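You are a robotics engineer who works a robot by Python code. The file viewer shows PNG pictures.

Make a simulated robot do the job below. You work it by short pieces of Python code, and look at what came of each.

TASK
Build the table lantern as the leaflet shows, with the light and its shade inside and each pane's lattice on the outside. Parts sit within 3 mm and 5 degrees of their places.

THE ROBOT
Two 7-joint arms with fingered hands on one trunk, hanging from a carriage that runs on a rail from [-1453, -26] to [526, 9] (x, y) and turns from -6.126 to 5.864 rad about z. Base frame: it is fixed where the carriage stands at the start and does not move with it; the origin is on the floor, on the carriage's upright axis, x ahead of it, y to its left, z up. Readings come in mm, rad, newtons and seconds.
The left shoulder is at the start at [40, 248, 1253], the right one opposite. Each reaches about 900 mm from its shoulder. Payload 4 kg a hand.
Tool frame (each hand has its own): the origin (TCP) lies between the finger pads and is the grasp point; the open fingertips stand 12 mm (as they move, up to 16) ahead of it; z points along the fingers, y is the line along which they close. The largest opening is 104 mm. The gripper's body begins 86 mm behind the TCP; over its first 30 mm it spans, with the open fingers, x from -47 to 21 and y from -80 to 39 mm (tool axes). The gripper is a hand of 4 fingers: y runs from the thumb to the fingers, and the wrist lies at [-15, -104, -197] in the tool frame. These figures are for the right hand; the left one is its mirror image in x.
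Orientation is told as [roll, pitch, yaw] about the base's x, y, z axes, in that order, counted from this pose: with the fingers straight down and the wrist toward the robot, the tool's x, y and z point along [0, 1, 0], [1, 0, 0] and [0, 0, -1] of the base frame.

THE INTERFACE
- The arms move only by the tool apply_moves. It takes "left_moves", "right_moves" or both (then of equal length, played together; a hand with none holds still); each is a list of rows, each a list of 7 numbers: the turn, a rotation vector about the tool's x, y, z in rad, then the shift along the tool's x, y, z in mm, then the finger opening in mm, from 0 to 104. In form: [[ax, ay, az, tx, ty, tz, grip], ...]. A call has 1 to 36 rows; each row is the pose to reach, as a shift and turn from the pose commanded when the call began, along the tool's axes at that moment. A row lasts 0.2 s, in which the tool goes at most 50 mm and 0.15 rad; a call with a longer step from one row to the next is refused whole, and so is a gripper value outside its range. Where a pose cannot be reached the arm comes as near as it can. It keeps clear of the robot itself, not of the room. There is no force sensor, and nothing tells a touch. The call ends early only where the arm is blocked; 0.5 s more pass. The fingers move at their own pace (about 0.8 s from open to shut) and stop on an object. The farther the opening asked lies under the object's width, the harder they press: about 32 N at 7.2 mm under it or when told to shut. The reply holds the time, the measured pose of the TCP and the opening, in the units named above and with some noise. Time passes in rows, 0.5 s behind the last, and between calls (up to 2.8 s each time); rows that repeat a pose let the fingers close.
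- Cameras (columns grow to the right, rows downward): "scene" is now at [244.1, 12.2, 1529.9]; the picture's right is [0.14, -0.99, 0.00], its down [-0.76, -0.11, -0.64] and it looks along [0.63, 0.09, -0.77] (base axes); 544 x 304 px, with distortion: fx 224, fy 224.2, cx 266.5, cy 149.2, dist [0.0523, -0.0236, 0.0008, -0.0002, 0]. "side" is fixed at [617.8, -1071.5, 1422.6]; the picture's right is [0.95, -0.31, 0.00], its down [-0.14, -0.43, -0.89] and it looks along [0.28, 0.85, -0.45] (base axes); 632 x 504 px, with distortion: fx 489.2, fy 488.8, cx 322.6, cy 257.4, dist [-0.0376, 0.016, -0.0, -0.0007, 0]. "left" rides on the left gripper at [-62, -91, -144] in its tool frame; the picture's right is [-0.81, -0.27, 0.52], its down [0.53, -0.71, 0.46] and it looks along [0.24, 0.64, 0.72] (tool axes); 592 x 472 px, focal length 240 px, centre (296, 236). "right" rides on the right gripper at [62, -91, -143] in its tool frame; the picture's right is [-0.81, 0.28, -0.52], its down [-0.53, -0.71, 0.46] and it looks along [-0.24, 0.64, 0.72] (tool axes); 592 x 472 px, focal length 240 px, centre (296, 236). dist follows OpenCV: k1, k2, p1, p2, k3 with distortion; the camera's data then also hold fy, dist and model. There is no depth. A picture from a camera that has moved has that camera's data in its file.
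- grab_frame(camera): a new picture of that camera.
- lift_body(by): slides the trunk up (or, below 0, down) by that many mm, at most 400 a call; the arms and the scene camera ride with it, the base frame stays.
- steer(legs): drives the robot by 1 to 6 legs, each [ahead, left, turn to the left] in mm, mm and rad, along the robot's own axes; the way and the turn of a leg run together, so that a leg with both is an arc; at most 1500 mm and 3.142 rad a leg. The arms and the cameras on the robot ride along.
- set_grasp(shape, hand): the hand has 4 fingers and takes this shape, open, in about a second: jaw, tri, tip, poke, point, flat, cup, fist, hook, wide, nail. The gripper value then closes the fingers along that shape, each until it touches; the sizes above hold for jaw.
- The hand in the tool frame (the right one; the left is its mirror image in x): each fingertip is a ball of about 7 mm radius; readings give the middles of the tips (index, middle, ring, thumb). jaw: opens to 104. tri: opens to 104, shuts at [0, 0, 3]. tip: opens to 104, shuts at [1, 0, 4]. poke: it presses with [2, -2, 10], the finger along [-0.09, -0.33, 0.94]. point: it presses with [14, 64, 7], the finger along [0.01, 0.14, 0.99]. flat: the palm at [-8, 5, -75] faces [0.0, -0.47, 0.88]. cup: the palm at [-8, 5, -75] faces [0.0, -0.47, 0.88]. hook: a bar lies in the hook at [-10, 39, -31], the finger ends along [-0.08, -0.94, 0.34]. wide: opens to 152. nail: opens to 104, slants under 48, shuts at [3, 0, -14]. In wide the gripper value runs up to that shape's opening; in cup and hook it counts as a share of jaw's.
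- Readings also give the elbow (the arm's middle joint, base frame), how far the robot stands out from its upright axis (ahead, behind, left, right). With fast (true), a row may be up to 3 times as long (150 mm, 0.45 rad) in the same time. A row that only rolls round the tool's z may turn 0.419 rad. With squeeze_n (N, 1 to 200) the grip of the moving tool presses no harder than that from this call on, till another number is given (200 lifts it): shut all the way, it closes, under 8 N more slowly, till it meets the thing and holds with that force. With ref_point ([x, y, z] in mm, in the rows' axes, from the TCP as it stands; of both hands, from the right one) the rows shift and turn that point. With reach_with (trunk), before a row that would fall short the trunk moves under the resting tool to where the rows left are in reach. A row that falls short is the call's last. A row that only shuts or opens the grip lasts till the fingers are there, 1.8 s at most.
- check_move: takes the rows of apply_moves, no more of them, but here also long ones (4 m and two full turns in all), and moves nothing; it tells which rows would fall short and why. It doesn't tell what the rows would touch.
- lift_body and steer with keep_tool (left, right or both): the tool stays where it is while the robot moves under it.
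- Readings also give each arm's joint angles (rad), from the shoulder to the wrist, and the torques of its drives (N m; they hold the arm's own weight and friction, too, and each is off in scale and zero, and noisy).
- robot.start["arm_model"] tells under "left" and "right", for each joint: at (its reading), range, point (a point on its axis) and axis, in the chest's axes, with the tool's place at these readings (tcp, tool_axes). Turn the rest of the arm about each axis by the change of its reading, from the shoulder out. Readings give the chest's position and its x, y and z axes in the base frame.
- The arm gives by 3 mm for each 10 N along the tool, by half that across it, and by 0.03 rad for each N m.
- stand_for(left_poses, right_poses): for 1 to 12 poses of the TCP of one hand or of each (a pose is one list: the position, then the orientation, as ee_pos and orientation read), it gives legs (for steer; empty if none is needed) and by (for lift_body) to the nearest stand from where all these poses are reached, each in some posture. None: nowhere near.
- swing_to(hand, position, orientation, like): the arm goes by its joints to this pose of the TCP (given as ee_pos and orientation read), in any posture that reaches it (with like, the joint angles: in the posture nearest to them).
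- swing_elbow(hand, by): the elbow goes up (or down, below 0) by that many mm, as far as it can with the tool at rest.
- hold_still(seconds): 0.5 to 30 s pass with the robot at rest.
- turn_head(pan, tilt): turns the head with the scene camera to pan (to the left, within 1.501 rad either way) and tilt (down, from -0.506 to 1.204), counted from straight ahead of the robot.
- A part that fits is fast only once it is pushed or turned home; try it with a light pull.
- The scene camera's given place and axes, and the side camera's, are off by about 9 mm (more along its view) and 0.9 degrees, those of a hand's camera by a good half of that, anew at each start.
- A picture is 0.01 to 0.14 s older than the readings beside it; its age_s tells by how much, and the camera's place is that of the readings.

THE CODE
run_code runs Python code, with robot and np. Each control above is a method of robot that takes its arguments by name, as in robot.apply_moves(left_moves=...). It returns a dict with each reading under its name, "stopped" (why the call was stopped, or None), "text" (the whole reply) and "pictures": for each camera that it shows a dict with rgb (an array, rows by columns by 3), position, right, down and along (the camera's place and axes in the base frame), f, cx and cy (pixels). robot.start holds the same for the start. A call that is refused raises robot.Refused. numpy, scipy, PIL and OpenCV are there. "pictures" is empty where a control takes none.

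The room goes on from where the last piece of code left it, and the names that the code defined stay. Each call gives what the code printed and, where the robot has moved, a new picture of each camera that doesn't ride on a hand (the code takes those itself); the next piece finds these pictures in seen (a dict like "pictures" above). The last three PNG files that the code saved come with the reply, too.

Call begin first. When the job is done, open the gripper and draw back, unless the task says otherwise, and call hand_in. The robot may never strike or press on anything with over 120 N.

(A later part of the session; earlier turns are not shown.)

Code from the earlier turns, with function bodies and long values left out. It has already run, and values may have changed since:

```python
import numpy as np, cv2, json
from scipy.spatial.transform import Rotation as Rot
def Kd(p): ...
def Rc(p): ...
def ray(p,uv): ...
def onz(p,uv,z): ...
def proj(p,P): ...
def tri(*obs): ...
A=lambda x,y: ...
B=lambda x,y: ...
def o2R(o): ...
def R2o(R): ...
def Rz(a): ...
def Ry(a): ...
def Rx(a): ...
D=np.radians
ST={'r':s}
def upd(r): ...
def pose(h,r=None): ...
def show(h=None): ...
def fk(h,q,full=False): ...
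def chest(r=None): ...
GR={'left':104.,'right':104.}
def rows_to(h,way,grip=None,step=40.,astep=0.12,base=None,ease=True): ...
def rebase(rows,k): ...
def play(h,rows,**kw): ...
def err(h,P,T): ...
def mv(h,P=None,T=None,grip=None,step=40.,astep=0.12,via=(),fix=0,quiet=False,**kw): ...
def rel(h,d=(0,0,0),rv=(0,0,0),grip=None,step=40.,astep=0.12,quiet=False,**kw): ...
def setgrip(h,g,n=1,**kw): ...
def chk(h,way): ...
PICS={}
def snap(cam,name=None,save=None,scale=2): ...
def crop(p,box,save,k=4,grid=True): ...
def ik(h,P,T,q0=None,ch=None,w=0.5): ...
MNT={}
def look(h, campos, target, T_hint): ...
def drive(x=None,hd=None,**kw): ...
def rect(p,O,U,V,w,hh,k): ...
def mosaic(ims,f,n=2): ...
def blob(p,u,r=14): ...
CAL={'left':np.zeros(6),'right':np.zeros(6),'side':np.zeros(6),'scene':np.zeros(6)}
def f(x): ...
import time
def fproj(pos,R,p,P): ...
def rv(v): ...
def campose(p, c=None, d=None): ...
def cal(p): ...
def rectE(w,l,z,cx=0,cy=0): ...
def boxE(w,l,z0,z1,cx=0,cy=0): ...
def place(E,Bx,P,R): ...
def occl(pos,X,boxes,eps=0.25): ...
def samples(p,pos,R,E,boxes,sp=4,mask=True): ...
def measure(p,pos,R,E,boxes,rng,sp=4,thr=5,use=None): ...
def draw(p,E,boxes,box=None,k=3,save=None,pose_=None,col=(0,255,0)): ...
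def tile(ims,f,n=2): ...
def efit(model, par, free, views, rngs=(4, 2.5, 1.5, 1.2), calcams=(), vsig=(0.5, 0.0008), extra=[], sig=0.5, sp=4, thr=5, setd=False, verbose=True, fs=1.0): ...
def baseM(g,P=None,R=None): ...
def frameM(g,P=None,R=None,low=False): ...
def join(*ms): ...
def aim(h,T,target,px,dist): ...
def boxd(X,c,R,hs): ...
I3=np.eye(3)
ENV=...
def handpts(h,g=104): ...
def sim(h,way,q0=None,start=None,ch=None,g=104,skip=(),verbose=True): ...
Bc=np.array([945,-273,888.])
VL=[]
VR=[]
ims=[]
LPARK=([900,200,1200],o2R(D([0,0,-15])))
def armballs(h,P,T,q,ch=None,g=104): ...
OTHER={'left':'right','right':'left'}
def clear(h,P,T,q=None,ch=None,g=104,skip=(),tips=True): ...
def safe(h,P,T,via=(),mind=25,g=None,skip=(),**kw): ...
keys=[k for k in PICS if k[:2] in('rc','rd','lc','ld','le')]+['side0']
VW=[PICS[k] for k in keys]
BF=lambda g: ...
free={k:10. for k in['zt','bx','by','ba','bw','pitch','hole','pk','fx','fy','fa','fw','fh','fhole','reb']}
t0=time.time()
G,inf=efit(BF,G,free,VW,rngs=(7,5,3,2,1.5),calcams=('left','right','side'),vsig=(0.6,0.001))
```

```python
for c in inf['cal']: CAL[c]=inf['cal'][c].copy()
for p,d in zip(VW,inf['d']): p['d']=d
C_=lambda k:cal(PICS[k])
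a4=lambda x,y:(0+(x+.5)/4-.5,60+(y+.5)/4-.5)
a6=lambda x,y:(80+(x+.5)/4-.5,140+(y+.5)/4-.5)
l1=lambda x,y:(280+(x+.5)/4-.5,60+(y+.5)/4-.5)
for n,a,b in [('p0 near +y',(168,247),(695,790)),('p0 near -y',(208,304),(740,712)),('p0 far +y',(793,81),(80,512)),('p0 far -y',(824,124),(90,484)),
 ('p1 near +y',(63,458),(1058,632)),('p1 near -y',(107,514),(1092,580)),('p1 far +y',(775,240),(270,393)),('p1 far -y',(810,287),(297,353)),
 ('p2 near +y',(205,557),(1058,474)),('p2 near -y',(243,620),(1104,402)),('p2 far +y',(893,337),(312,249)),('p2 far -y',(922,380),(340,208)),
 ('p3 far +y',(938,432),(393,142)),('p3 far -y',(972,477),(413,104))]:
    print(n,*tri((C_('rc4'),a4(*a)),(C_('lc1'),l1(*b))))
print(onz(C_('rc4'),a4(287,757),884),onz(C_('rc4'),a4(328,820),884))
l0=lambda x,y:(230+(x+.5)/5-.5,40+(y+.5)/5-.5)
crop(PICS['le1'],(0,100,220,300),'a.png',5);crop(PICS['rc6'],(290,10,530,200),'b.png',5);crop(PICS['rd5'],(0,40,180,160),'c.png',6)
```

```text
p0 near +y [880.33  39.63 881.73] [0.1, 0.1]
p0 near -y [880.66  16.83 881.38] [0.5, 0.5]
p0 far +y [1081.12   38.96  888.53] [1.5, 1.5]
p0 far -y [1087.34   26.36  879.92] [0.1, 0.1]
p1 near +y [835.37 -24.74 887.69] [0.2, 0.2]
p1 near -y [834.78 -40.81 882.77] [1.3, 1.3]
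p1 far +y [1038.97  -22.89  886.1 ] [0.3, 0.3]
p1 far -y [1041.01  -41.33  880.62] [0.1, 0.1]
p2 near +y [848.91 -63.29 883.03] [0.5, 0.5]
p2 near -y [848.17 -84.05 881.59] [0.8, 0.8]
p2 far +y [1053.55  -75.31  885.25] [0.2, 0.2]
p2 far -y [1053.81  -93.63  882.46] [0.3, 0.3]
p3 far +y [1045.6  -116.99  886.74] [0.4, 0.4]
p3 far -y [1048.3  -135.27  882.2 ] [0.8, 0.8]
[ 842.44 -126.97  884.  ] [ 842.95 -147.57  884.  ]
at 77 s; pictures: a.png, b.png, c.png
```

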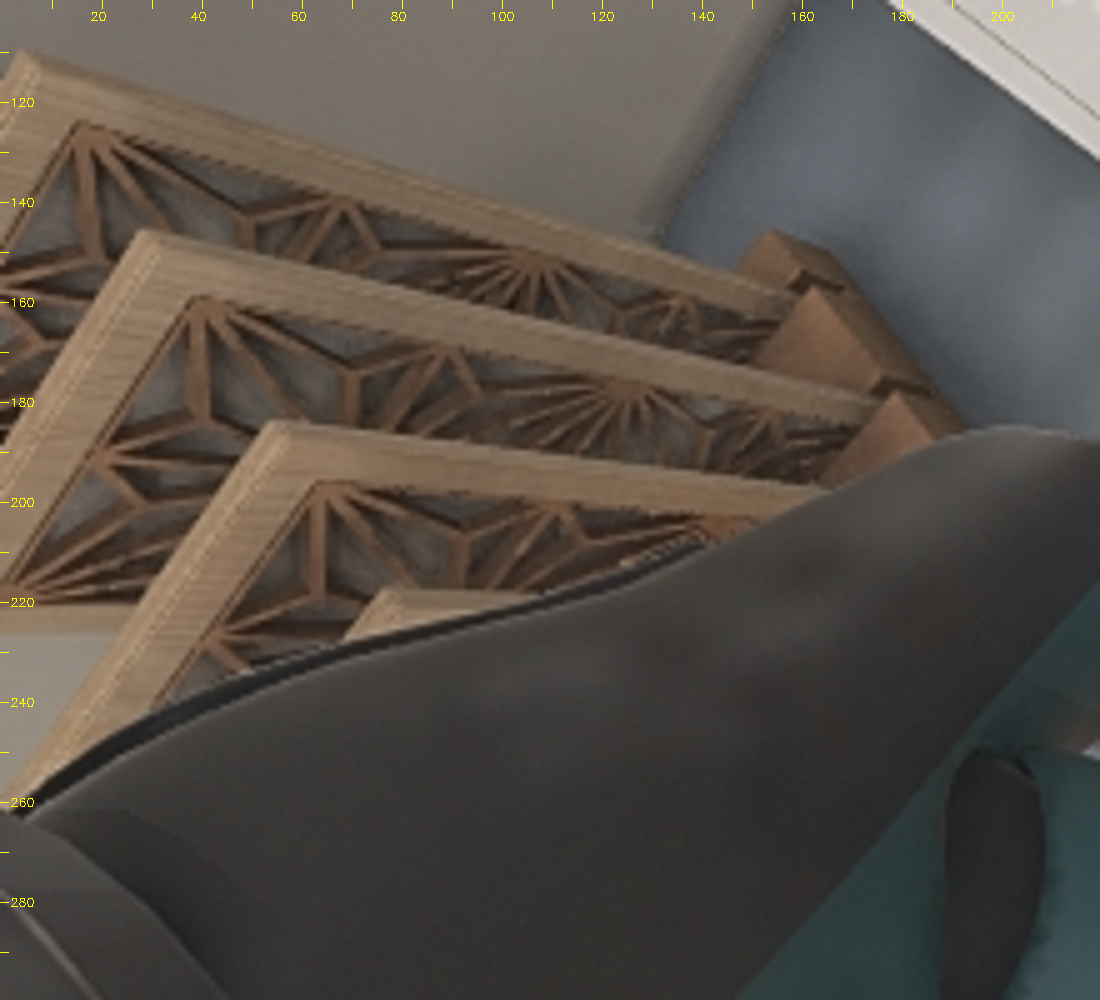

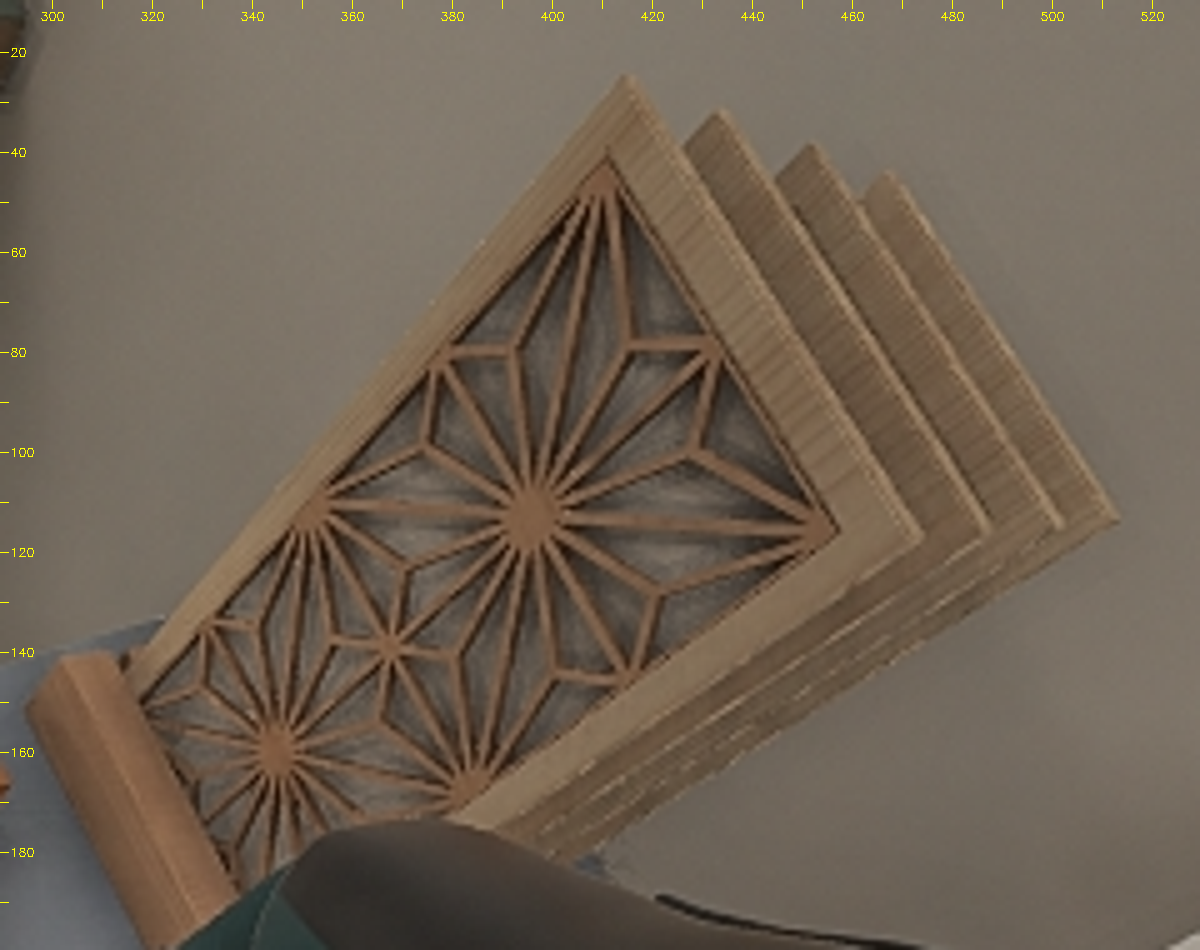

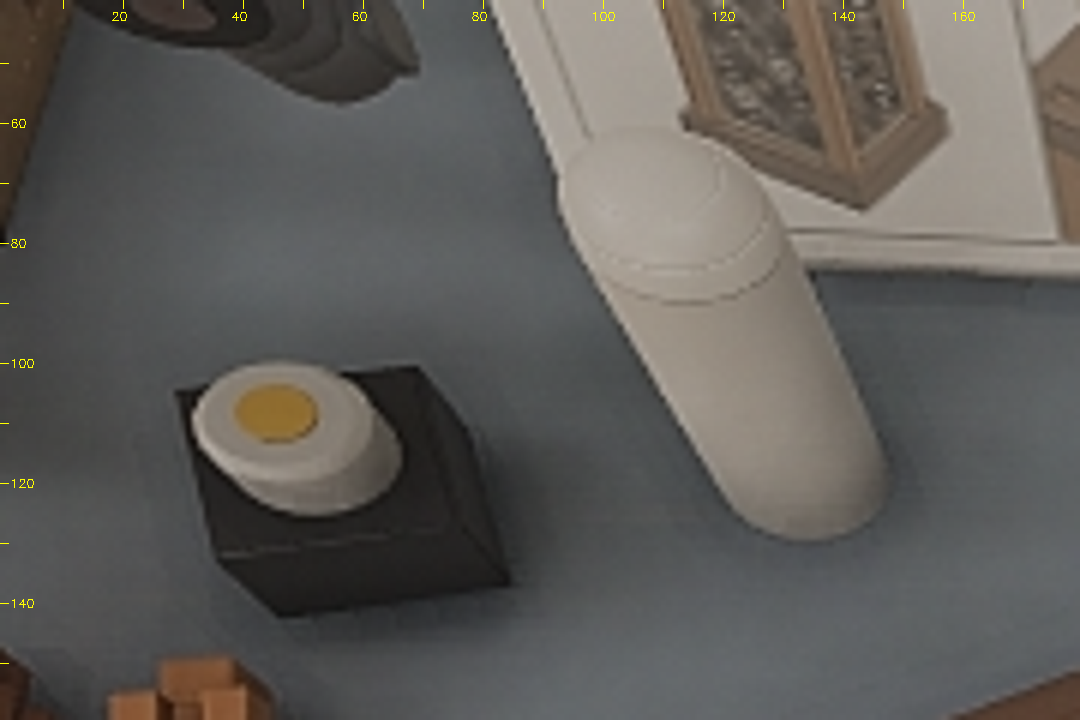

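```python
G.update(pw=20.,pl=205.,gw=7.,gd=4.,tw=12.,tn=13.,tf=13.,ch=1.2)
def postL(g):
    w=g['pw']/2;l=g['pl']/2;a=g['gw']/2;d=w-g['gd'];t=g['tw']/2;c=g['ch']
    prof=[(-w,-w),(w,-w),(w,-a),(d,-a),(d,a),(w,a),(w,w),(a,w),(a,d),(-a,d),(-a,w),(-w,w)]
    E=[[[*q,-l],[*q,l]] for i,q in enumerate(prof) if i not in(3,4,8,9)]
    for z in(-l,l): E+=[[[*prof[i],z],[*prof[(i+1)%12],z]] for i in(0,1,5,6,10,11)]
    for sg,L in((-1,g['tn']),(1,g['tf'])):
        E+=[[[x*t,y*t,sg*(l+1)],[x*t,y*t,sg*(l+L-c)]] for x in(-1,1) for y in(-1,1)]+rectE(2*(t-c),2*(t-c),sg*(l+L))
    Bx=[((0,0,0),(w,w,l)),((0,0,(g['tf']-g['tn'])/2),(t-c,t-c,l+(g['tf']+g['tn'])/2)),((0,0,(g['tf']-g['tn'])/2),(t,t,l+(g['tf']+g['tn'])/2-c))]
    return E,Bx
RLIE=np.array([[0,0,1],[0,-1,0],[1,0,0.]])
def lieM(g,i): return place(*postL(g),[g['p%dx'%i],g['p%dy'%i],g['zt']+g['pw']/2],Rz(D(g['p%da'%i]))@RLIE)
for i,(a,b) in enumerate([((880.5,28.2),(1085,32)),((835,-32.8),(1040,-32.1)),((848.5,-73.7),(1053.7,-84.5)),((842.7,-137.3),(1047,-126.1))]):
    G['p%dx'%i]=(a[0]+b[0])/2;G['p%dy'%i]=(a[1]+b[1])/2;G['p%da'%i]=np.degrees(np.arctan2(b[1]-a[1],b[0]-a[0]))
PM=lambda g:join(*[lieM(g,i) for i in range(4)])
VP=[PICS[k] for k in['rc4','rc5','rc6','lc0','lc1','lc2','lc3','lc4','lc5','ld1','ld6','ld5','le1','rd5','rd0','rd4','side0']]
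free={k:3. for k in['zt','pw','pl','gw','tw','tn','tf']+['p%d%s'%(i,c) for i in range(4) for c in'xya']}
G2,inf=efit(PM,G,free,VP,rngs=(3,2,1.5,1.2),vsig=None,extra=baseM(G)[1])
draw(PICS['lc2'],*PM(G2),k=4,box=(270,130,592,390),save='a.png');draw(PICS['rc4'],*PM(G2),k=5,box=(0,70,260,280),save='b.png')
r6=lambda x,y:(290+(x+.5)/5-.5,10+(y+.5)/5-.5)
for n,a,b in[('p0 +y',(222,620),(624,77)),('p0 -y',(612,303),(920,543)),('p1+',(168,525),(718,110)),('p1-',(526,226),(990,533)),('p2+',(108,428),(810,143)),('p2-',(436,145),(1063,527)),('p3+',(60,345),(887,172)),('p3-',(352,75),(1118,520))]:
    print(n,*tri((C_('lc0'),l0(*a)),(C_('rc6'),r6(*b))))
r5=lambda x,y:((x+.5)/6-.5,40+(y+.5)/6-.5)
print('led',*tri((C_('rd5'),r5(277,413)),(C_('rc4'),a4(1126,419)),(C_('lc1'),l1(273,32))))
for u in[(279,616),(510,584)]: print(onz(C_('rd5'),r5(*u),863.5))
for u in[(176,391),(220,560),(453,530),(417,367)]: print(onz(C_('rd5'),r5(*u),882))
print(onz(C_('rd5'),r5(808,470),863.5))
```

```text
zt=860.63(0.03) pw=21.68(0.02) pl=206.58(0.20) gw=7.09(0.04) tw=11.79(0.10) tn=11.92(0.11) tf=12.13(0.32) p0x=982.84(0.15) p0y=32.53(0.03) p0a=2.66(0.03) p1x=936.50(0.14) p1y=-30.22(0.02) p1a=0.07(0.02) p2x=951.26(0.13) p2y=-78.03(0.03) p2a=-2.89(0.02) p3x=944.95(0.12) p3y=-130.28(0.02) p3a=3.12(0.02)
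n [1261 1386 1029  929 1043 1115 1121  840  887 1010  592  294  493  339  931  953  491] med [0.11 0.15 0.11 0.09 0.09 0.08 0.1  0.15 0.33 0.21 0.28 0.11 0.12 0.17 0.21 0.15 0.14]
p0 +y [1162.95   50.73 1073.  ] [0.4, 0.4]
p0 -y [1148.42  -62.21 1073.15] [0.6, 0.6]
p1+ [1203.17   45.12 1073.5 ] [0.4, 0.4]
p1- [1187.14  -66.83 1073.96] [0.5, 0.5]
p2+ [1253.4    39.43 1073.39] [0.4, 0.4]
p2- [1235.53  -73.24 1074.39] [0.7, 0.7]
p3+ [1302.13   32.92 1073.41] [0.2, 0.2]
p3- [1287.88  -78.89 1073.93] [0.3, 0.3]
led [1106.41 -145.77  893.87] [0.3, 0.4, 0.5]
[1079.38 -129.56  863.5 ]
[1087.54 -171.95  863.5 ]
[1121.69 -121.15  882.  ]
[1079.43 -130.17  882.  ]
[1087.26 -170.21  882.  ]
[1130.11 -163.2   882.  ]
[1120.45 -233.48  863.5 ]
at 77 s; pictures: a.png, b.png
```

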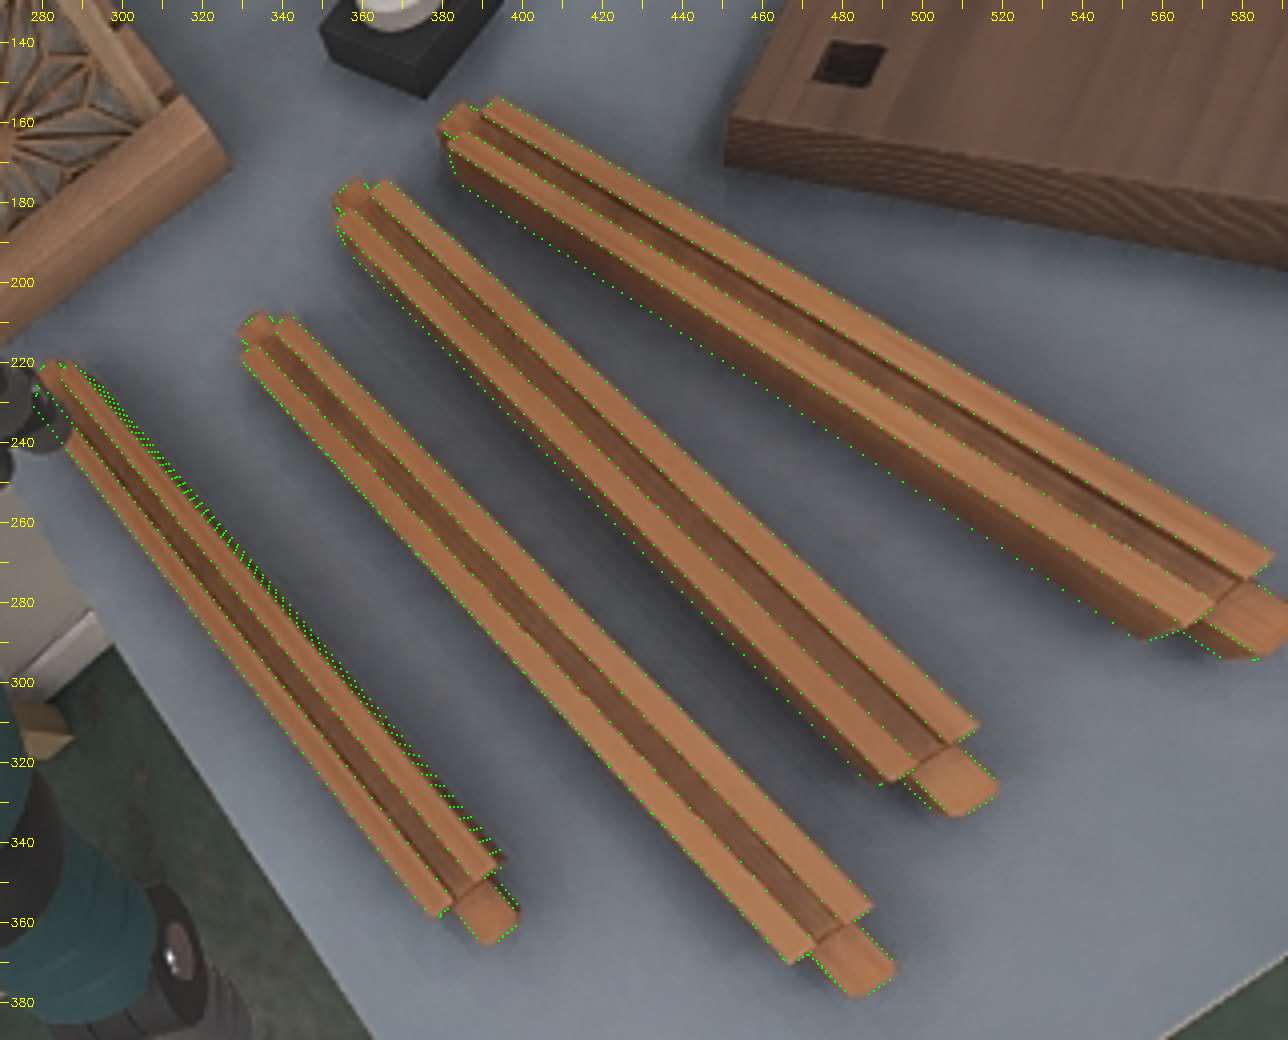

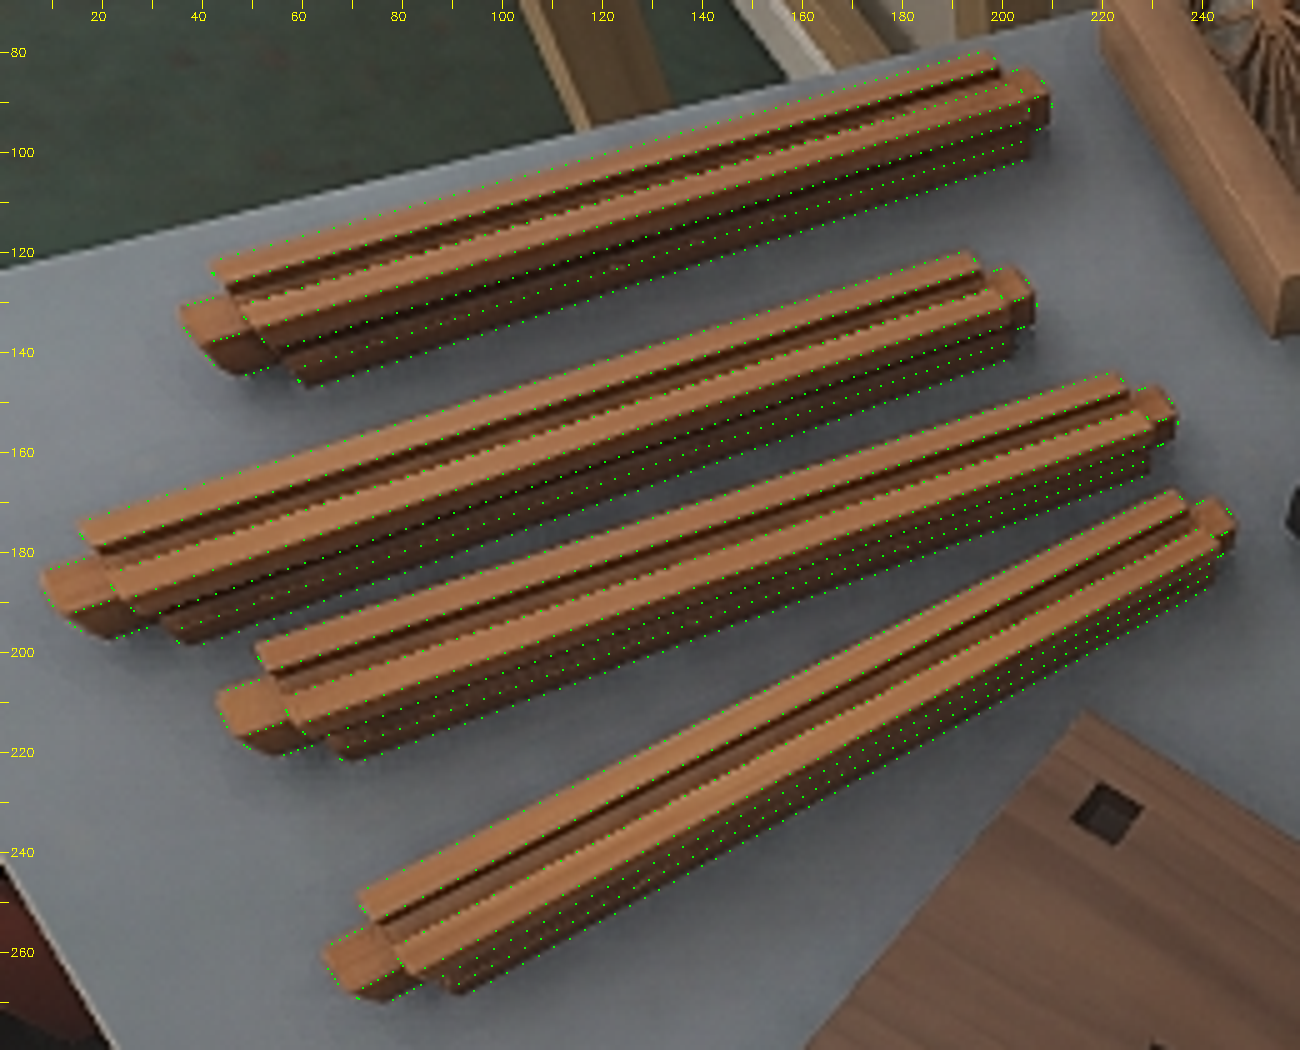

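```python
G=G2;G['bh']=888.23-G['zt'];G['fh']=874.47-G['zt']
def baseM(g):
    E=boxE(g['bw'],g['bw'],-g['bh'],0)+rectE(g['pk'],g['pk'],0)
    for a in(-1,1):
        for b in(-1,1): E+=rectE(g['hole'],g['hole'],0,a*g['pitch']/2,b*g['pitch']/2)
    return place(E,[((0,0,-g['bh']/2),(g['bw']/2,g['bw']/2,g['bh']/2))],[g['bx'],g['by'],g['zt']+g['bh']],Rz(D(g['ba'])))
ALL=lambda g:join(baseM(g),frameM(g,low=True),PM(g))
free={k:3. for k in['zt','pw','pl','gw','tw','tn','tf','bh','bx','by','ba','bw','pitch','hole','pk','fx','fy','fa','fw','fh','fhole','reb']+['p%d%s'%(i,c) for i in range(4) for c in'xya']}
G,inf=efit(ALL,G,free,VW,rngs=(2,1.5,1.2),calcams=('left','right','side'),vsig=(0.6,0.001),setd=True,sp=6)
for c in inf['cal']: CAL[c]=inf['cal'][c].copy();print(c,inf['cal'][c]*[1,1,1,57.3,57.3,57.3])
def circE(r,z,n=16,cx=0,cy=0):
    a=np.arange(n+1)*2*np.pi/n;r=r/np.cos(np.pi/n)**.6
    return [[[cx+r*np.cos(a[i]),cy+r*np.sin(a[i]),z],[cx+r*np.cos(a[i+1]),cy+r*np.sin(a[i+1]),z]] for i in range(n)]
G.update(lx=1105.,ly=-146.,la=11.,lw=44.,lh=18.,lr=15.,lt=32.,lz=0.)
def lightL(g):
    E=boxE(g['lw'],g['lw'],0,g['lh'])+circE(g['lr'],g['lt'],10)+circE(g['lr'],g['lh'],10);r=g['lr']*.9
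    return E,[((0,0,g['lh']/2),(g['lw']/2,g['lw']/2,g['lh']/2)),((0,0,g['lt']/2),(r*.8,r*.8,g['lt']/2)),((0,0,g['lt']/2),(r*1.03,r*.4,g['lt']/2)),((0,0,g['lt']/2),(r*.4,r*1.03,g['lt']/2))]
def lightM(g): return place(*lightL(g),[g['lx'],g['ly'],g['zt']+g['lz']],Rz(D(g['la'])))
VLi=[PICS[k] for k in['rc2','rc3','rc4','rc5','lc0','lc1','lc2','lc5','ld1','le2','rd5','rd1','rd3','rd0','rd6','rd4']]
G,inf=efit(lightM,G,{k:3. for k in['lx','ly','la','lw','lh','lr','lt']},VLi,rngs=(3,2,1.5,1.2),vsig=None,sp=2)
tile([draw(p,*lightM(G),k=5) for p in VLi[:12]],'a.png',4)
G.update(qw=114.,qh=205.,qt=5.5,qz=1073.5)
for i,(x,y) in enumerate([(1155.7,-5.7),(1195.2,-10.8),(1244.5,-16.9),(1295,-23)]): G.update({'q%dx'%i:x,'q%dy'%i:y,'q%da'%i:-7.6,'q%dt'%i:0.})
def paneL(g):
    # x: through the pane (lattice on -x), y: across, z: up, origin at the top middle
    return boxE(g['qt'],g['qw'],-g['qh'],0),[((0,0,-g['qh']/2),(g['qt']/2,g['qw']/2,g['qh']/2))]
def rackM(g,ids=range(4)): return join(*[place(*paneL(g),[g['q%dx'%i],g['q%dy'%i],g['qz']],Rz(D(g['q%da'%i]))@Ry(D(g['q%dt'%i]))) for i in ids])
RACKB=[(np.array([1222,-14,G['zt']+12]),Rz(D(-7.6)),np.array([95,62,15.]))]
VQ=[PICS[k] for k in['rc4','rc5','rc6','lc0','lc1','lc2','ld5','le1','rd3','rd4','side0']]
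G,inf=efit(rackM,G,dict({k:2. for k in['qw','qt','qz']},**{'q%d%s'%(i,c):3. for i in range(4) for c in'xyat'}),VQ,rngs=(3,2,1.5,1.2),vsig=None,extra=RACKB)
E,Bx=rackM(G);tile([draw(PICS[k],E,Bx+RACKB,k=3) for k in['rc6','lc0','le1','rd4']],'b.png',2)
```

```text
zt=860.96(0.45) pw=21.62(0.03) pl=206.39(0.27) gw=7.07(0.04) tw=11.74(0.12) tn=11.91(0.13) tf=12.06(0.28) bh=27.16(0.09) bx=944.83(0.29) by=-274.83(0.29) ba=23.33(0.05) bw=169.34(0.17) pitch=128.03(0.15) hole=12.93(0.10) pk=45.69(0.12) fx=920.53(0.35) fy=-538.25(0.40) fa=-3.35(0.06) fw=169.73(0.20) fh=12.98(0.14) fhole=12.77(0.18) reb=104.57(0.16) p0x=982.88(0.39) p0y=32.33(0.40) p0a=2.62(0.05) p1x=936.56(0.36) p1y=-30.38(0.35) p1a=0.04(0.05) p2x=951.30(0.34) p2y=-78.14(0.33) p2a=-2.91(0.05) p3x=944.99(0.32) p3y=-130.34(0.31) p3a=3.08(0.05)
n [ 156  370  564  393 1040 1179  766  707  784  866  960  862  903  962  608  541  432  562  697  410  847  791  864  363  635  926  562] med [0.12 0.15 0.13 0.12 0.09 0.11 0.12 0.09 0.08 0.1  0.1  0.1  0.11 0.11 0.13 0.16 0.11 0.1  0.13 0.14 0.16 0.13 0.16 0.15 0.12 0.14 0.12]
left [  1.81 -10.87   2.71  -0.21   0.37   0.23]
right [ 3.18 -0.53 -9.81  0.27  0.02  0.35]
side [ 1.29 -1.25  4.65  0.64 -0.02  0.15]
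lx=1105.67(0.09) ly=-145.87(0.06) la=11.29(0.22) lw=43.57(0.10) lh=20.60(0.13) lr=15.08(0.07) lt=31.49(0.14)
n [147 180 113 123 115 116 133 115  74 146 160 120  84  82  93  83] med [0.2  0.28 0.17 0.17 0.12 0.21 0.23 0.23 0.21 0.26 0.23 0.25 0.3  0.27 0.26 0.2 ]
qw=112.63(0.10) qt=5.58(0.11) qz=1074.10(0.05) q0x=1154.46(0.15) q0y=-6.41(0.07) q0a=-7.09(0.10) q0t=1.24(0.09) q1x=1195.51(0.16) q1y=-11.81(0.10) q1a=-7.20(0.18) q1t=-1.03(0.13) q2x=1244.97(0.20) q2y=-18.08(0.11) q2a=-7.01(0.23) q2t=-0.86(0.15) q3x=1294.33(0.29) q3y=-23.78(0.12) q3a=-6.81(0.34) q3t=-0.89(0.19)
n [257 330 414 238 465 310 339 242 283 308 191] med [0.15 0.29 0.17 0.17 0.31 0.19 0.26 0.15 0.41 0.17 0.41]
at 77 s; pictures: a.png, b.png
```

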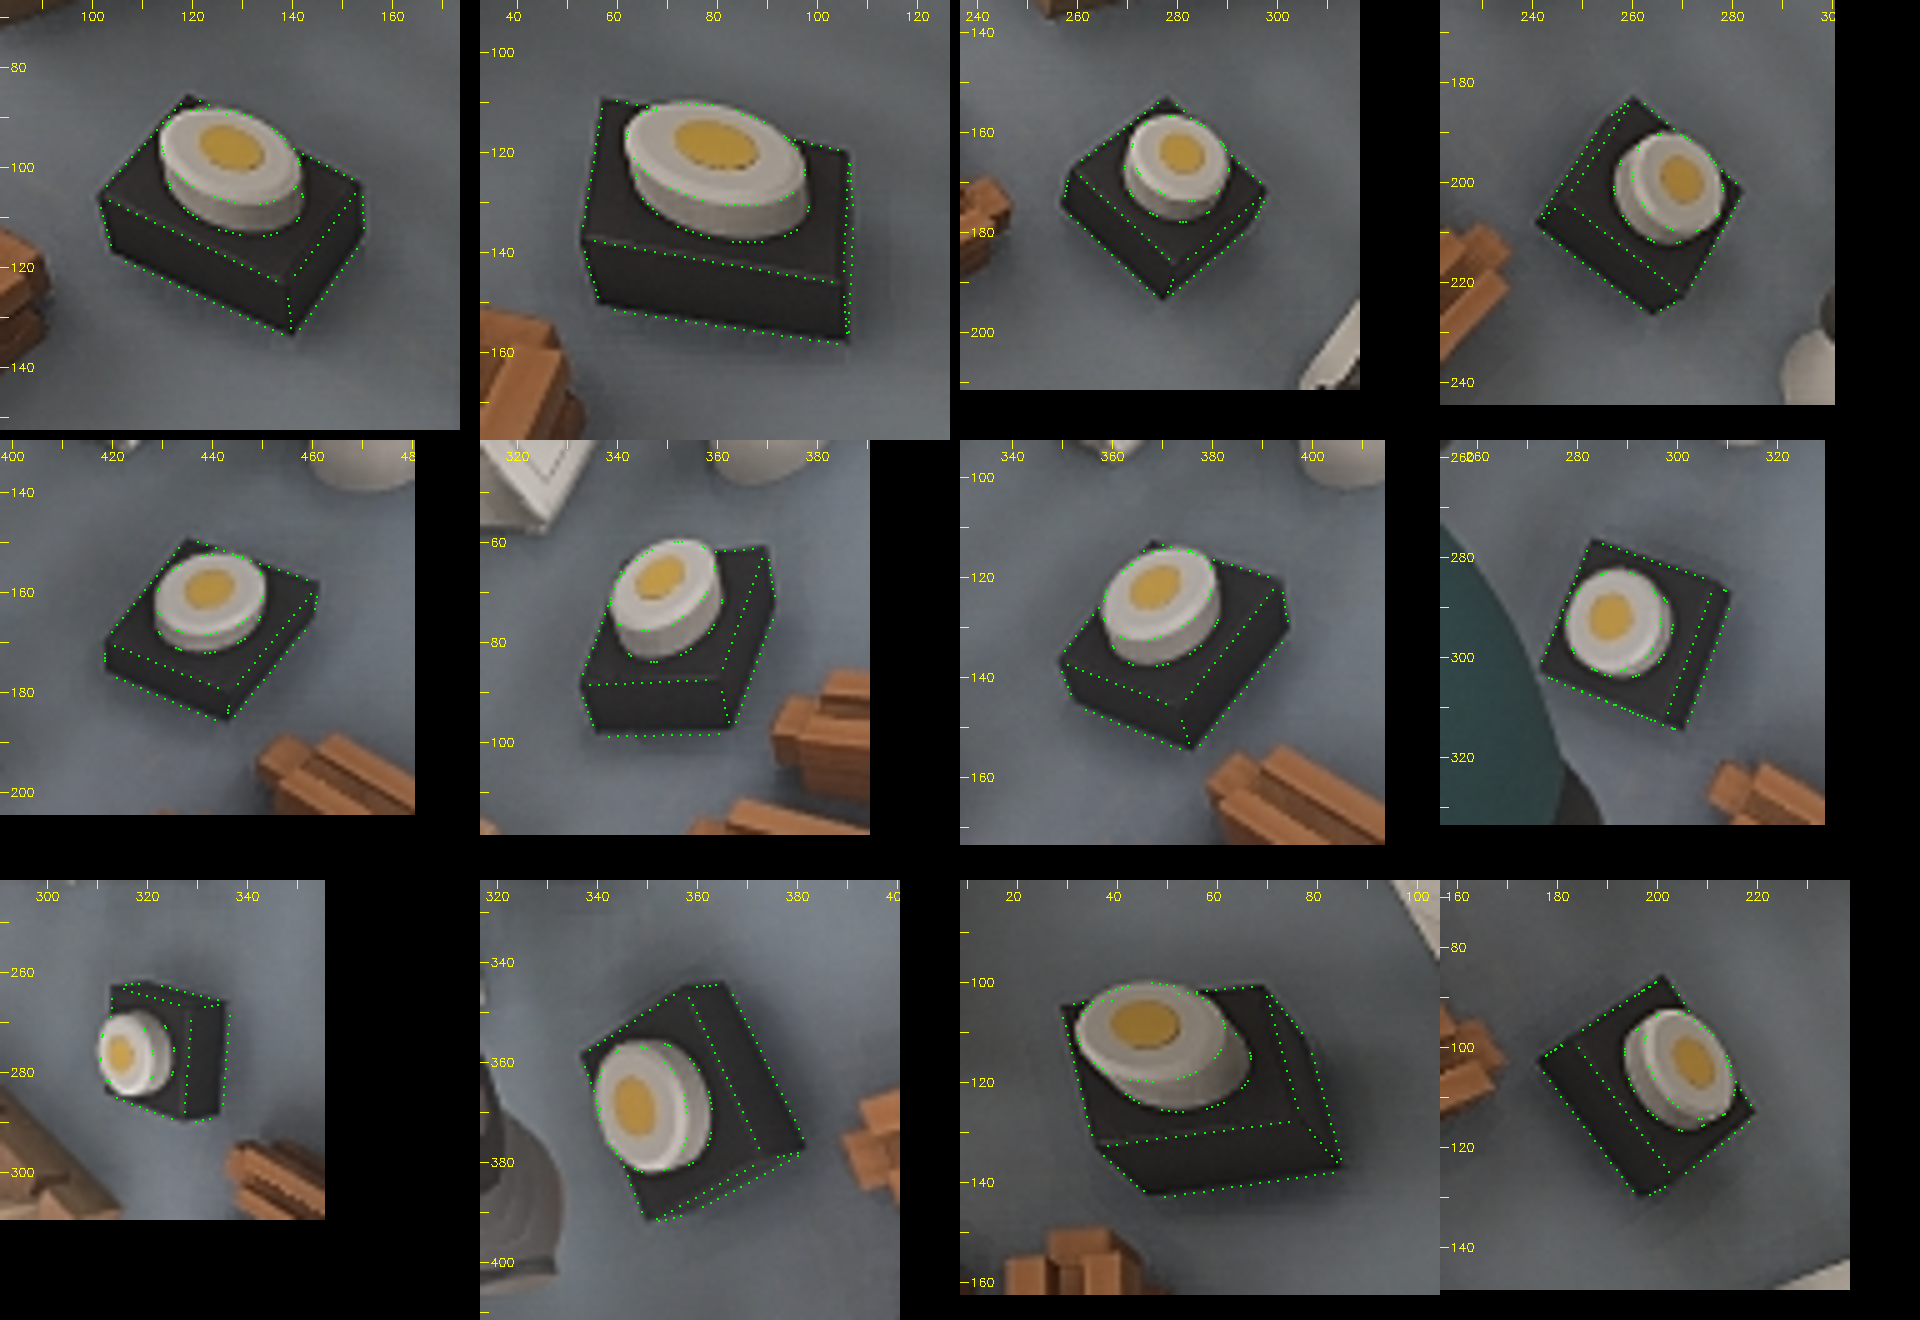

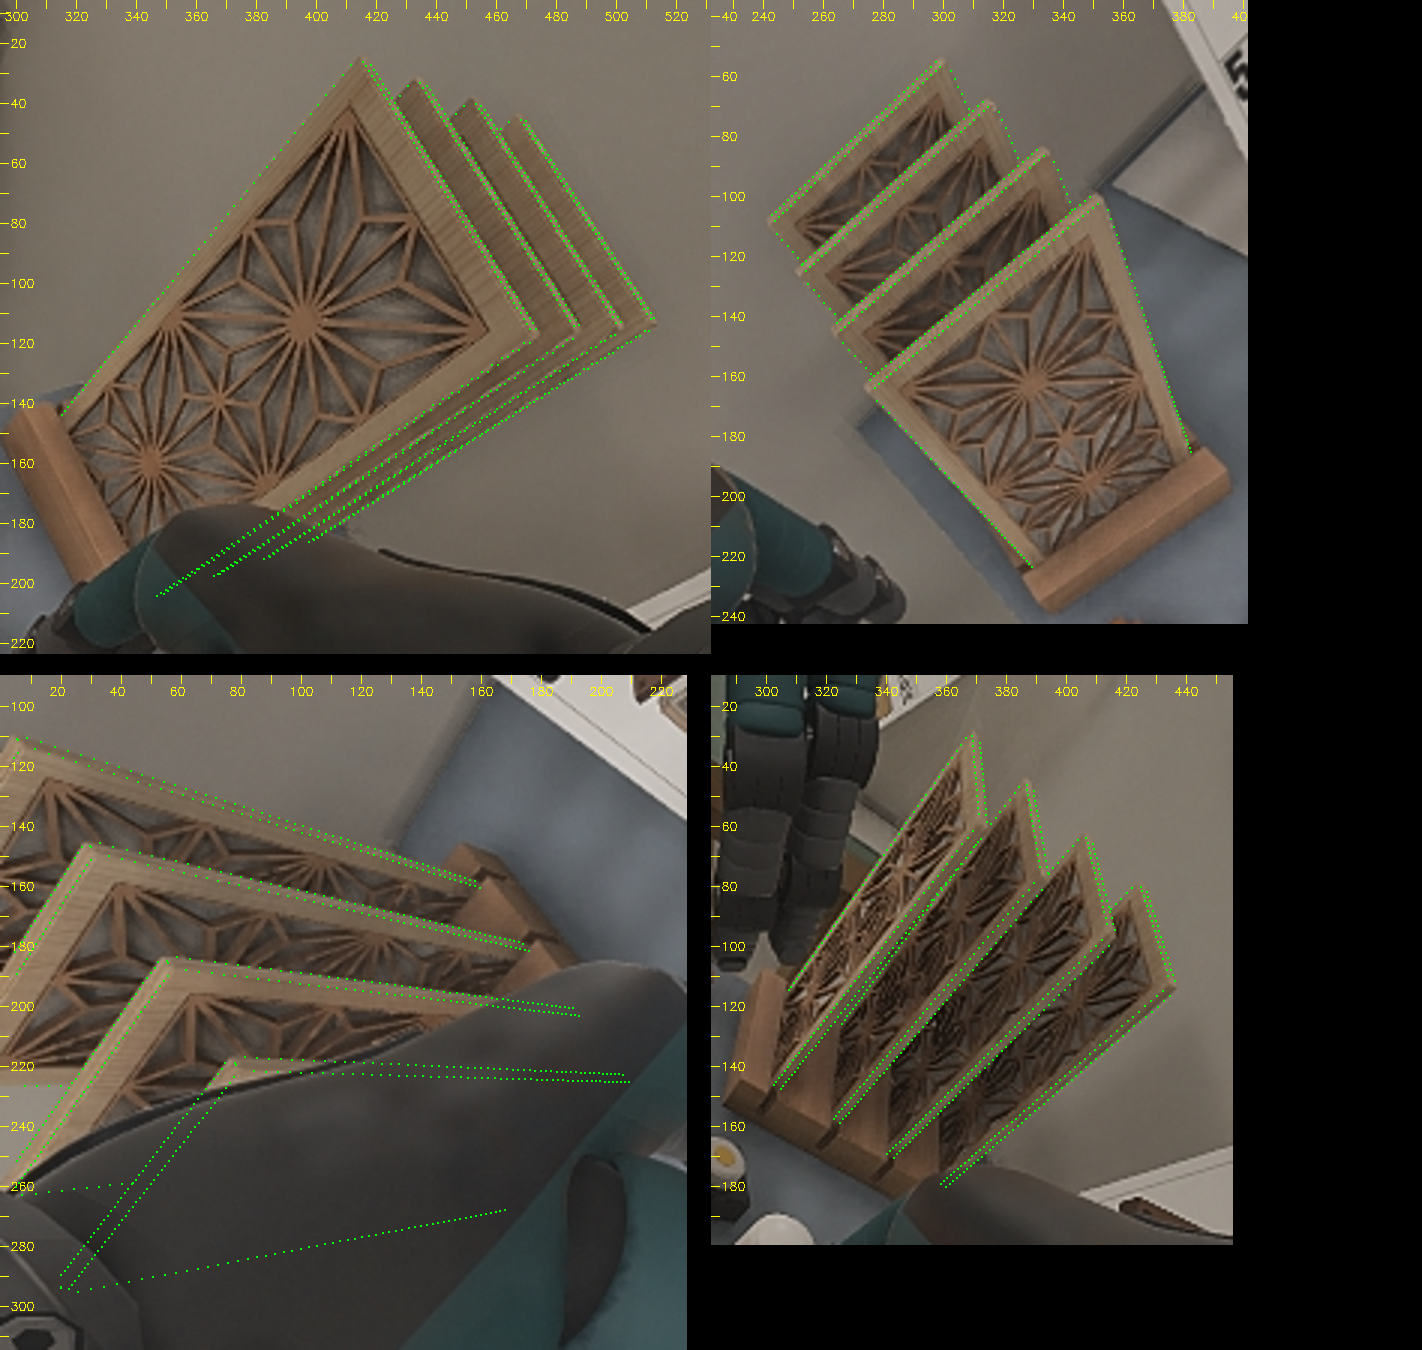

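```python
def cylE(P,R,r,z0,z1,cam,rings=()):
    c=(cam-P)@R;d=np.hypot(c[0],c[1]);a0=np.arctan2(c[1],c[0]);b=np.arccos(min(r/d,1))
    E=[[[r*np.cos(a),r*np.sin(a),z0],[r*np.cos(a),r*np.sin(a),z1]] for a in(a0-b,a0+b)]
    for z in rings:
        a=np.linspace(a0-b,a0+b,7);rr=r*1.02
        E+=[[[rr*np.cos(a[i]),rr*np.sin(a[i]),z],[rr*np.cos(a[i+1]),rr*np.sin(a[i+1]),z]] for i in range(6)]
    return place(E,[],P,R)
G.update(sx=1122.,sy=-229.,sr=18.,sh=60.)
VS=[PICS[k] for k in['rc1','rc2','rc3','lc0','lc2','lc3','lc5','ld5','le1','le2','rd5','rd1','rd3','rd0','rd6','rd2','side0']]
SM=lambda g:[cylE(np.array([g['sx'],g['sy'],g['zt']]),I3,g['sr'],2,55,campose(p)[0],(0,)) for p in VS]
G,inf=efit(SM,G,dict(sx=4,sy=4,sr=3),VS,rngs=(6,4,2,1.5),vsig=None,sp=2)
m=SM(G);ims=[]
for i in[1,2,4,6,10,11,13,16]:
    E=np.concatenate([m[i][0],cylE(np.array([G['sx'],G['sy'],G['zt']]),I3,G['sr'],0,1,campose(VS[i])[0],(60,70,80))[0]]);ims.append(draw(VS[i],E,[],k=4))
tile(ims,'a.png',4)
def locate(p,model=None,rngs=(3,1.5,1.2),vs=(2.,0.004)):
    _,inf=efit(model or (lambda g:join(baseM(g),PM(g))),G,{},[p],rngs=rngs,vsig=vs,setd=True,verbose=False)
    return inf
def truetool(p):
    pos,R=campose(p);t,M=MNT[p['cam']];c=CAL[p['cam']];M2=M@rv(c[3:]);t2=t+M@c[:3];T=R@M2.T;return pos-T@t2,T
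safe('left',[950,0,1180],o2R(D([0,0,-40])),mind=15)
safe('right',[950,-380,1000],o2R(D([0,0,15])))
cum=np.zeros(3);ref=None
for d in [(0,0,0),(0,0,0),(0,0,1),(0,0,1),(0,0,-1),(0,0,-1),(1,0,0),(1,0,0),(-1,0,0),(-1,0,0),(0,1,0),(0,1,0),(0,-1,0),(0,-1,0),(0,0,20),(0,0,-20),(0,0,-20),(0,0,20)]:
    rel('right',d,quiet=True);cum+=d;p=snap('right');locate(p);P,T=truetool(p)
    if ref is None: ref=P;Tr=T
    print(d,'true-cmd',P-ref-cum,np.degrees(Rot.from_matrix(T@Tr.T).as_rotvec()),'read-true',pose('right')[0]-P,np.degrees(Rot.from_matrix(pose('right')[1]@T.T).as_rotvec()))
```

```text
sx=1121.67(0.11) sy=-231.84(0.08) sr=19.05(0.07)
n [53 40 46 39 50 40 26 39 29 36 49 32 31 34 39 37 24] med [0.14 0.12 0.14 0.09 0.05 0.12 0.15 0.07 0.07 0.19 0.13 0.3  0.23 0.12 0.12 0.19 0.29]
left at [ 948.4    0.2 1181.9] err [ 1.6 -0.2 -1.9] [0.25 0.39 0.28] open 104.0 t 78.7
right at [ 947.9 -381.2 1000.5] err [ 2.1  1.2 -0.5] [0.47 0.01 0.16] open 103.8 t 80.9
(0, 0, 0) true-cmd [0. 0. 0.] [0. 0. 0.] read-true [-0.65  0.23 -0.03] [-0.06 -0.   -0.08]
(0, 0, 0) true-cmd [-0.04  0.07  0.04] [-0.03  0.07  0.05] read-true [-0.51  0.16 -0.07] [-0.03 -0.07 -0.13]
(0, 0, 1) true-cmd [-0.14 -0.33 -0.07] [-0.01  0.06  0.06] read-true [ 0.1  -0.24  0.04] [-0.16 -0.09 -0.14]
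(0, 0, 1) true-cmd [-0.24 -0.38 -0.32] [-0.03  0.08  0.06] read-true [-0.31 -0.88  0.79] [-0.14 -0.12 -0.03]
(0, 0, -1) true-cmd [ 0.4  -0.02  0.7 ] [-0.02  0.04  0.05] read-true [-0.15  1.35  0.67] [-0.04 -0.04 -0.01]
(0, 0, -1) true-cmd [0.3  0.27 0.55] [-0.02  0.02  0.06] read-true [-0.65  0.87  0.72] [-0.04 -0.02 -0.02]
(1, 0, 0) true-cmd [-0.43  0.18  0.06] [0.   0.04 0.05] read-true [-0.22 -0.65  0.31] [-0.06 -0.04 -0.01]
(1, 0, 0) true-cmd [0.22 0.73 0.13] [0.   0.04 0.06] read-true [ 0.13 -0.2  -0.36] [-0.06 -0.05 -0.03]
(-1, 0, 0) true-cmd [0.5  0.89 0.36] [-0.03  0.03  0.05] read-true [-0.74 -0.46 -0.19] [-0.14 -0.06 -0.14]
(-1, 0, 0) true-cmd [1.14 0.44 0.25] [0.   0.03 0.05] read-true [-0.48  0.09 -0.18] [-0.06 -0.03 -0.02]
(0, 1, 0) true-cmd [ 1.1  -0.35  0.22] [-0.03  0.01  0.04] read-true [-0.44  0.68  0.75] [-0.14 -0.04 -0.  ]
(0, 1, 0) true-cmd [0.84 0.09 0.23] [-0.01  0.02  0.07] read-true [-0.68 -0.16  0.24] [-0.16 -0.05 -0.04]
(0, -1, 0) true-cmd [0.19 1.21 0.15] [-0.    0.04  0.07] read-true [-0.14 -0.48 -0.28] [-0.06 -0.04 -0.03]
(0, -1, 0) true-cmd [ 0.38  0.93 -0.04] [-0.02 -0.    0.05] read-true [-1.53 -0.9  -0.39] [-0.04  0.   -0.13]
(0, 0, 20) true-cmd [-0.27  0.66  0.39] [-0.04 -0.01  0.06] read-true [-0.28  1.27 -0.62] [-0.13 -0.02 -0.02]
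(0, 0, -20) true-cmd [ 0.85  2.04 -0.18] [0.06 0.04 0.08] read-true [-0.6  -1.31  0.25] [-0.12 -0.04 -0.04]
(0, 0, -20) true-cmd [ 0.93  1.1  -1.25] [0.03 0.07 0.08] read-true [ 0.02 -1.16  0.42] [-0.09 -0.08 -0.05]
(0, 0, 20) true-cmd [ 1.36 -1.34 -0.5 ] [-0.05 -0.01  0.08] read-true [-1.5   1.57 -0.73] [-0.12 -0.02 -0.05]
at 90 s; pictures: scene, side, a.png
```

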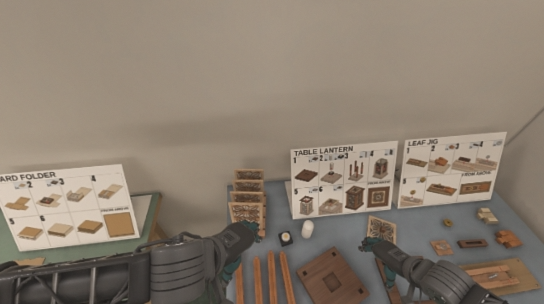

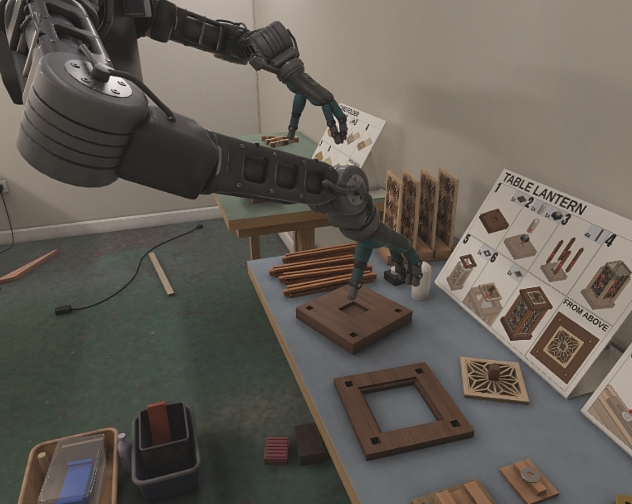

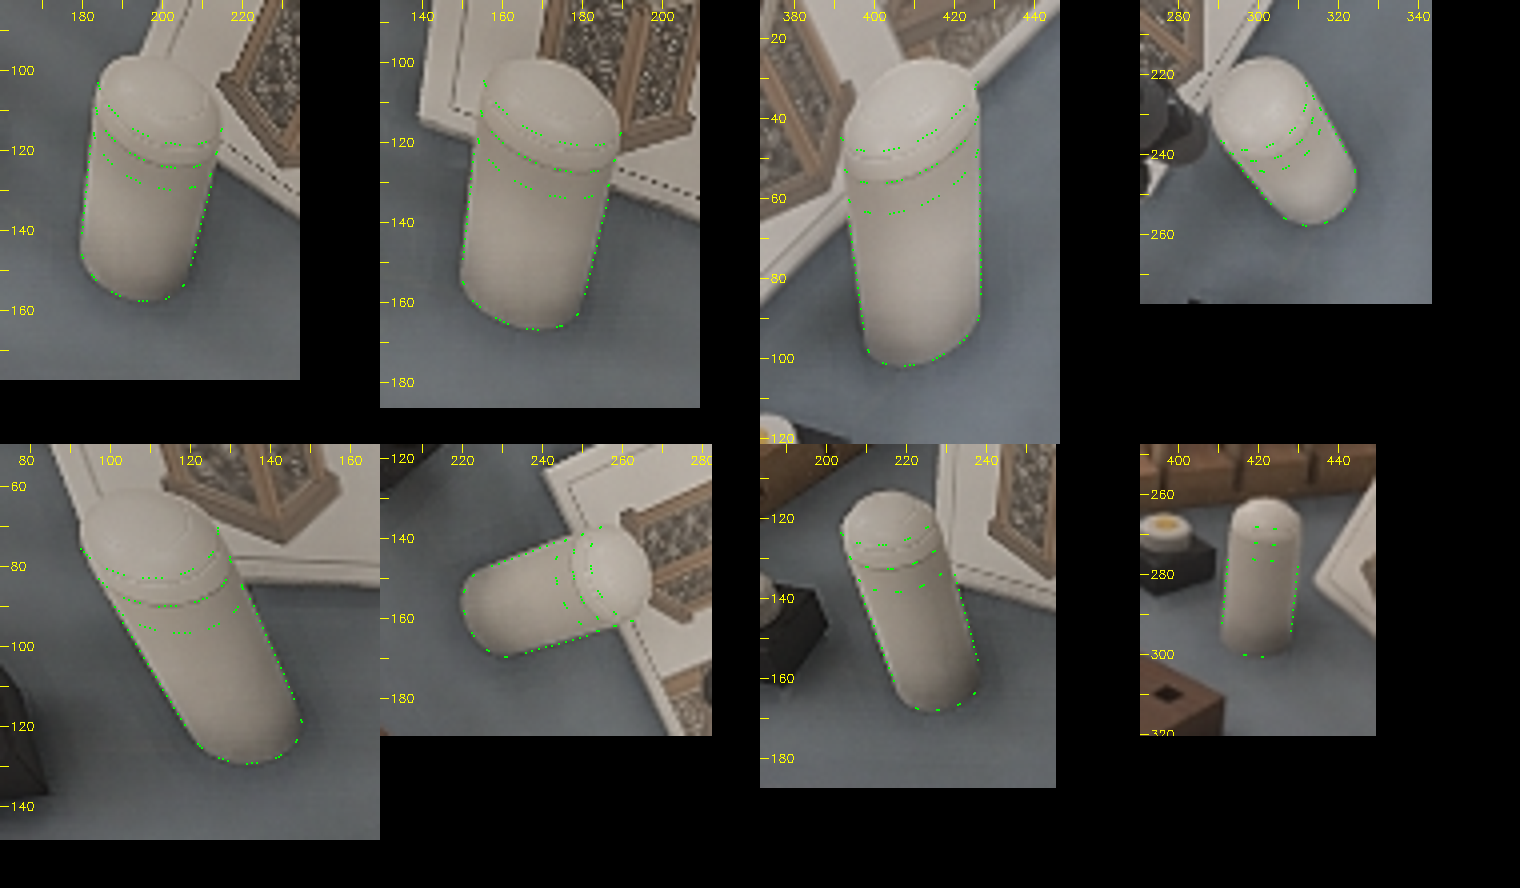

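```python
ims=[]
for shp in['tri','tip','jaw']:
    upd(robot.set_grasp(shape=shp,hand='right'));GR['right']=104.
    for g in[60,40,22,6]:
        setgrip('right',g);p=snap('right','h_%s_%d'%(shp,g))
        t,M=MNT['right'];c=CAL['right'];tips=np.array(ST['r']['right_fingertips']);u=fproj(t+M@c[:3],M@rv(c[3:]),p,tips)
        im=crop(p,(220,170,400,350),None,2)
        for a,tp in zip(u,tips): cv2.circle(im,(int((a[0]-220+.5)*2),int((a[1]-170+.5)*2)),int(2*7*240/np.linalg.norm(tp-t)),(0,255,0),1)
        ims.append(im)
tile(ims,'a.png',4)
crop(PICS['rd0'],(140,210,210,265),'b.png',12)
E,Bx=baseM(G);ex=place(sum([rectE(G['pk'],G['pk'],-z) for z in(6,10,14)],[]),[],[G['bx'],G['by'],G['zt']+G['bh']],Rz(D(G['ba'])))[0]
tile([draw(PICS[k],ex,[],k=7) for k in['rd0','rd3','ld3','ld6']],'b.png',2)
```

```text
right open 56.1 tips [[9.3, 34.3, 3.5], [-8.0, 36.0, 3.7], [-25.0, -7.3, -55.1], [-0.7, -34.7, 2.6]]
right open 37.6 tips [[7.3, 26.0, 3.9], [-9.2, 26.1, 3.9], [-24.9, -6.9, -56.0], [-0.4, -25.2, 3.1]]
right open 20.6 tips [[7.3, 17.8, 4.1], [-8.8, 17.1, 3.8], [-24.8, -6.7, -54.7], [0.7, -18.2, 3.4]]
right open 6.9 tips [[8.7, 10.3, 3.3], [-9.0, 9.9, 4.3], [-24.8, -6.7, -54.7], [-0.8, -10.4, 3.1]]
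right open 60.6 tips [[0.3, 36.9, 3.8], [-9.4, -3.2, -47.6], [-24.8, -6.7, -54.7], [1.1, -37.8, 2.9]]
right open 35.9 tips [[0.5, 22.4, 3.9], [-8.8, -3.7, -47.9], [-25.1, -6.9, -55.2], [0.2, -23.0, 2.5]]
right open 20.6 tips [[0.4, 15.0, 3.3], [-8.6, -5.1, -46.4], [-25.1, -6.9, -55.2], [0.0, -16.6, 1.7]]
right open 4.6 tips [[1.1, 9.6, 4.1], [-9.2, -3.7, -47.5], [-25.5, -7.4, -54.9], [0.1, -11.1, 3.6]]
right open 58.2 tips [[5.8, 37.5, 4.2], [-11.2, 38.0, 3.7], [-27.0, 38.2, -0.4], [-0.5, -36.6, 3.6]]
right open 38.0 tips [[5.9, 25.5, 2.4], [-11.3, 26.0, 3.0], [-28.1, 28.3, -0.1], [0.4, -24.0, 2.0]]
right open 23.7 tips [[5.7, 17.9, 2.5], [-11.3, 17.7, 4.9], [-28.4, 19.5, 0.0], [0.9, -17.4, 2.1]]
right open 7.8 tips [[5.5, 7.8, 2.8], [-11.3, 8.0, 2.9], [-27.9, 11.1, -0.5], [0.2, -7.0, 1.6]]
at 108 s; pictures: scene, side, a.png, b.png
```

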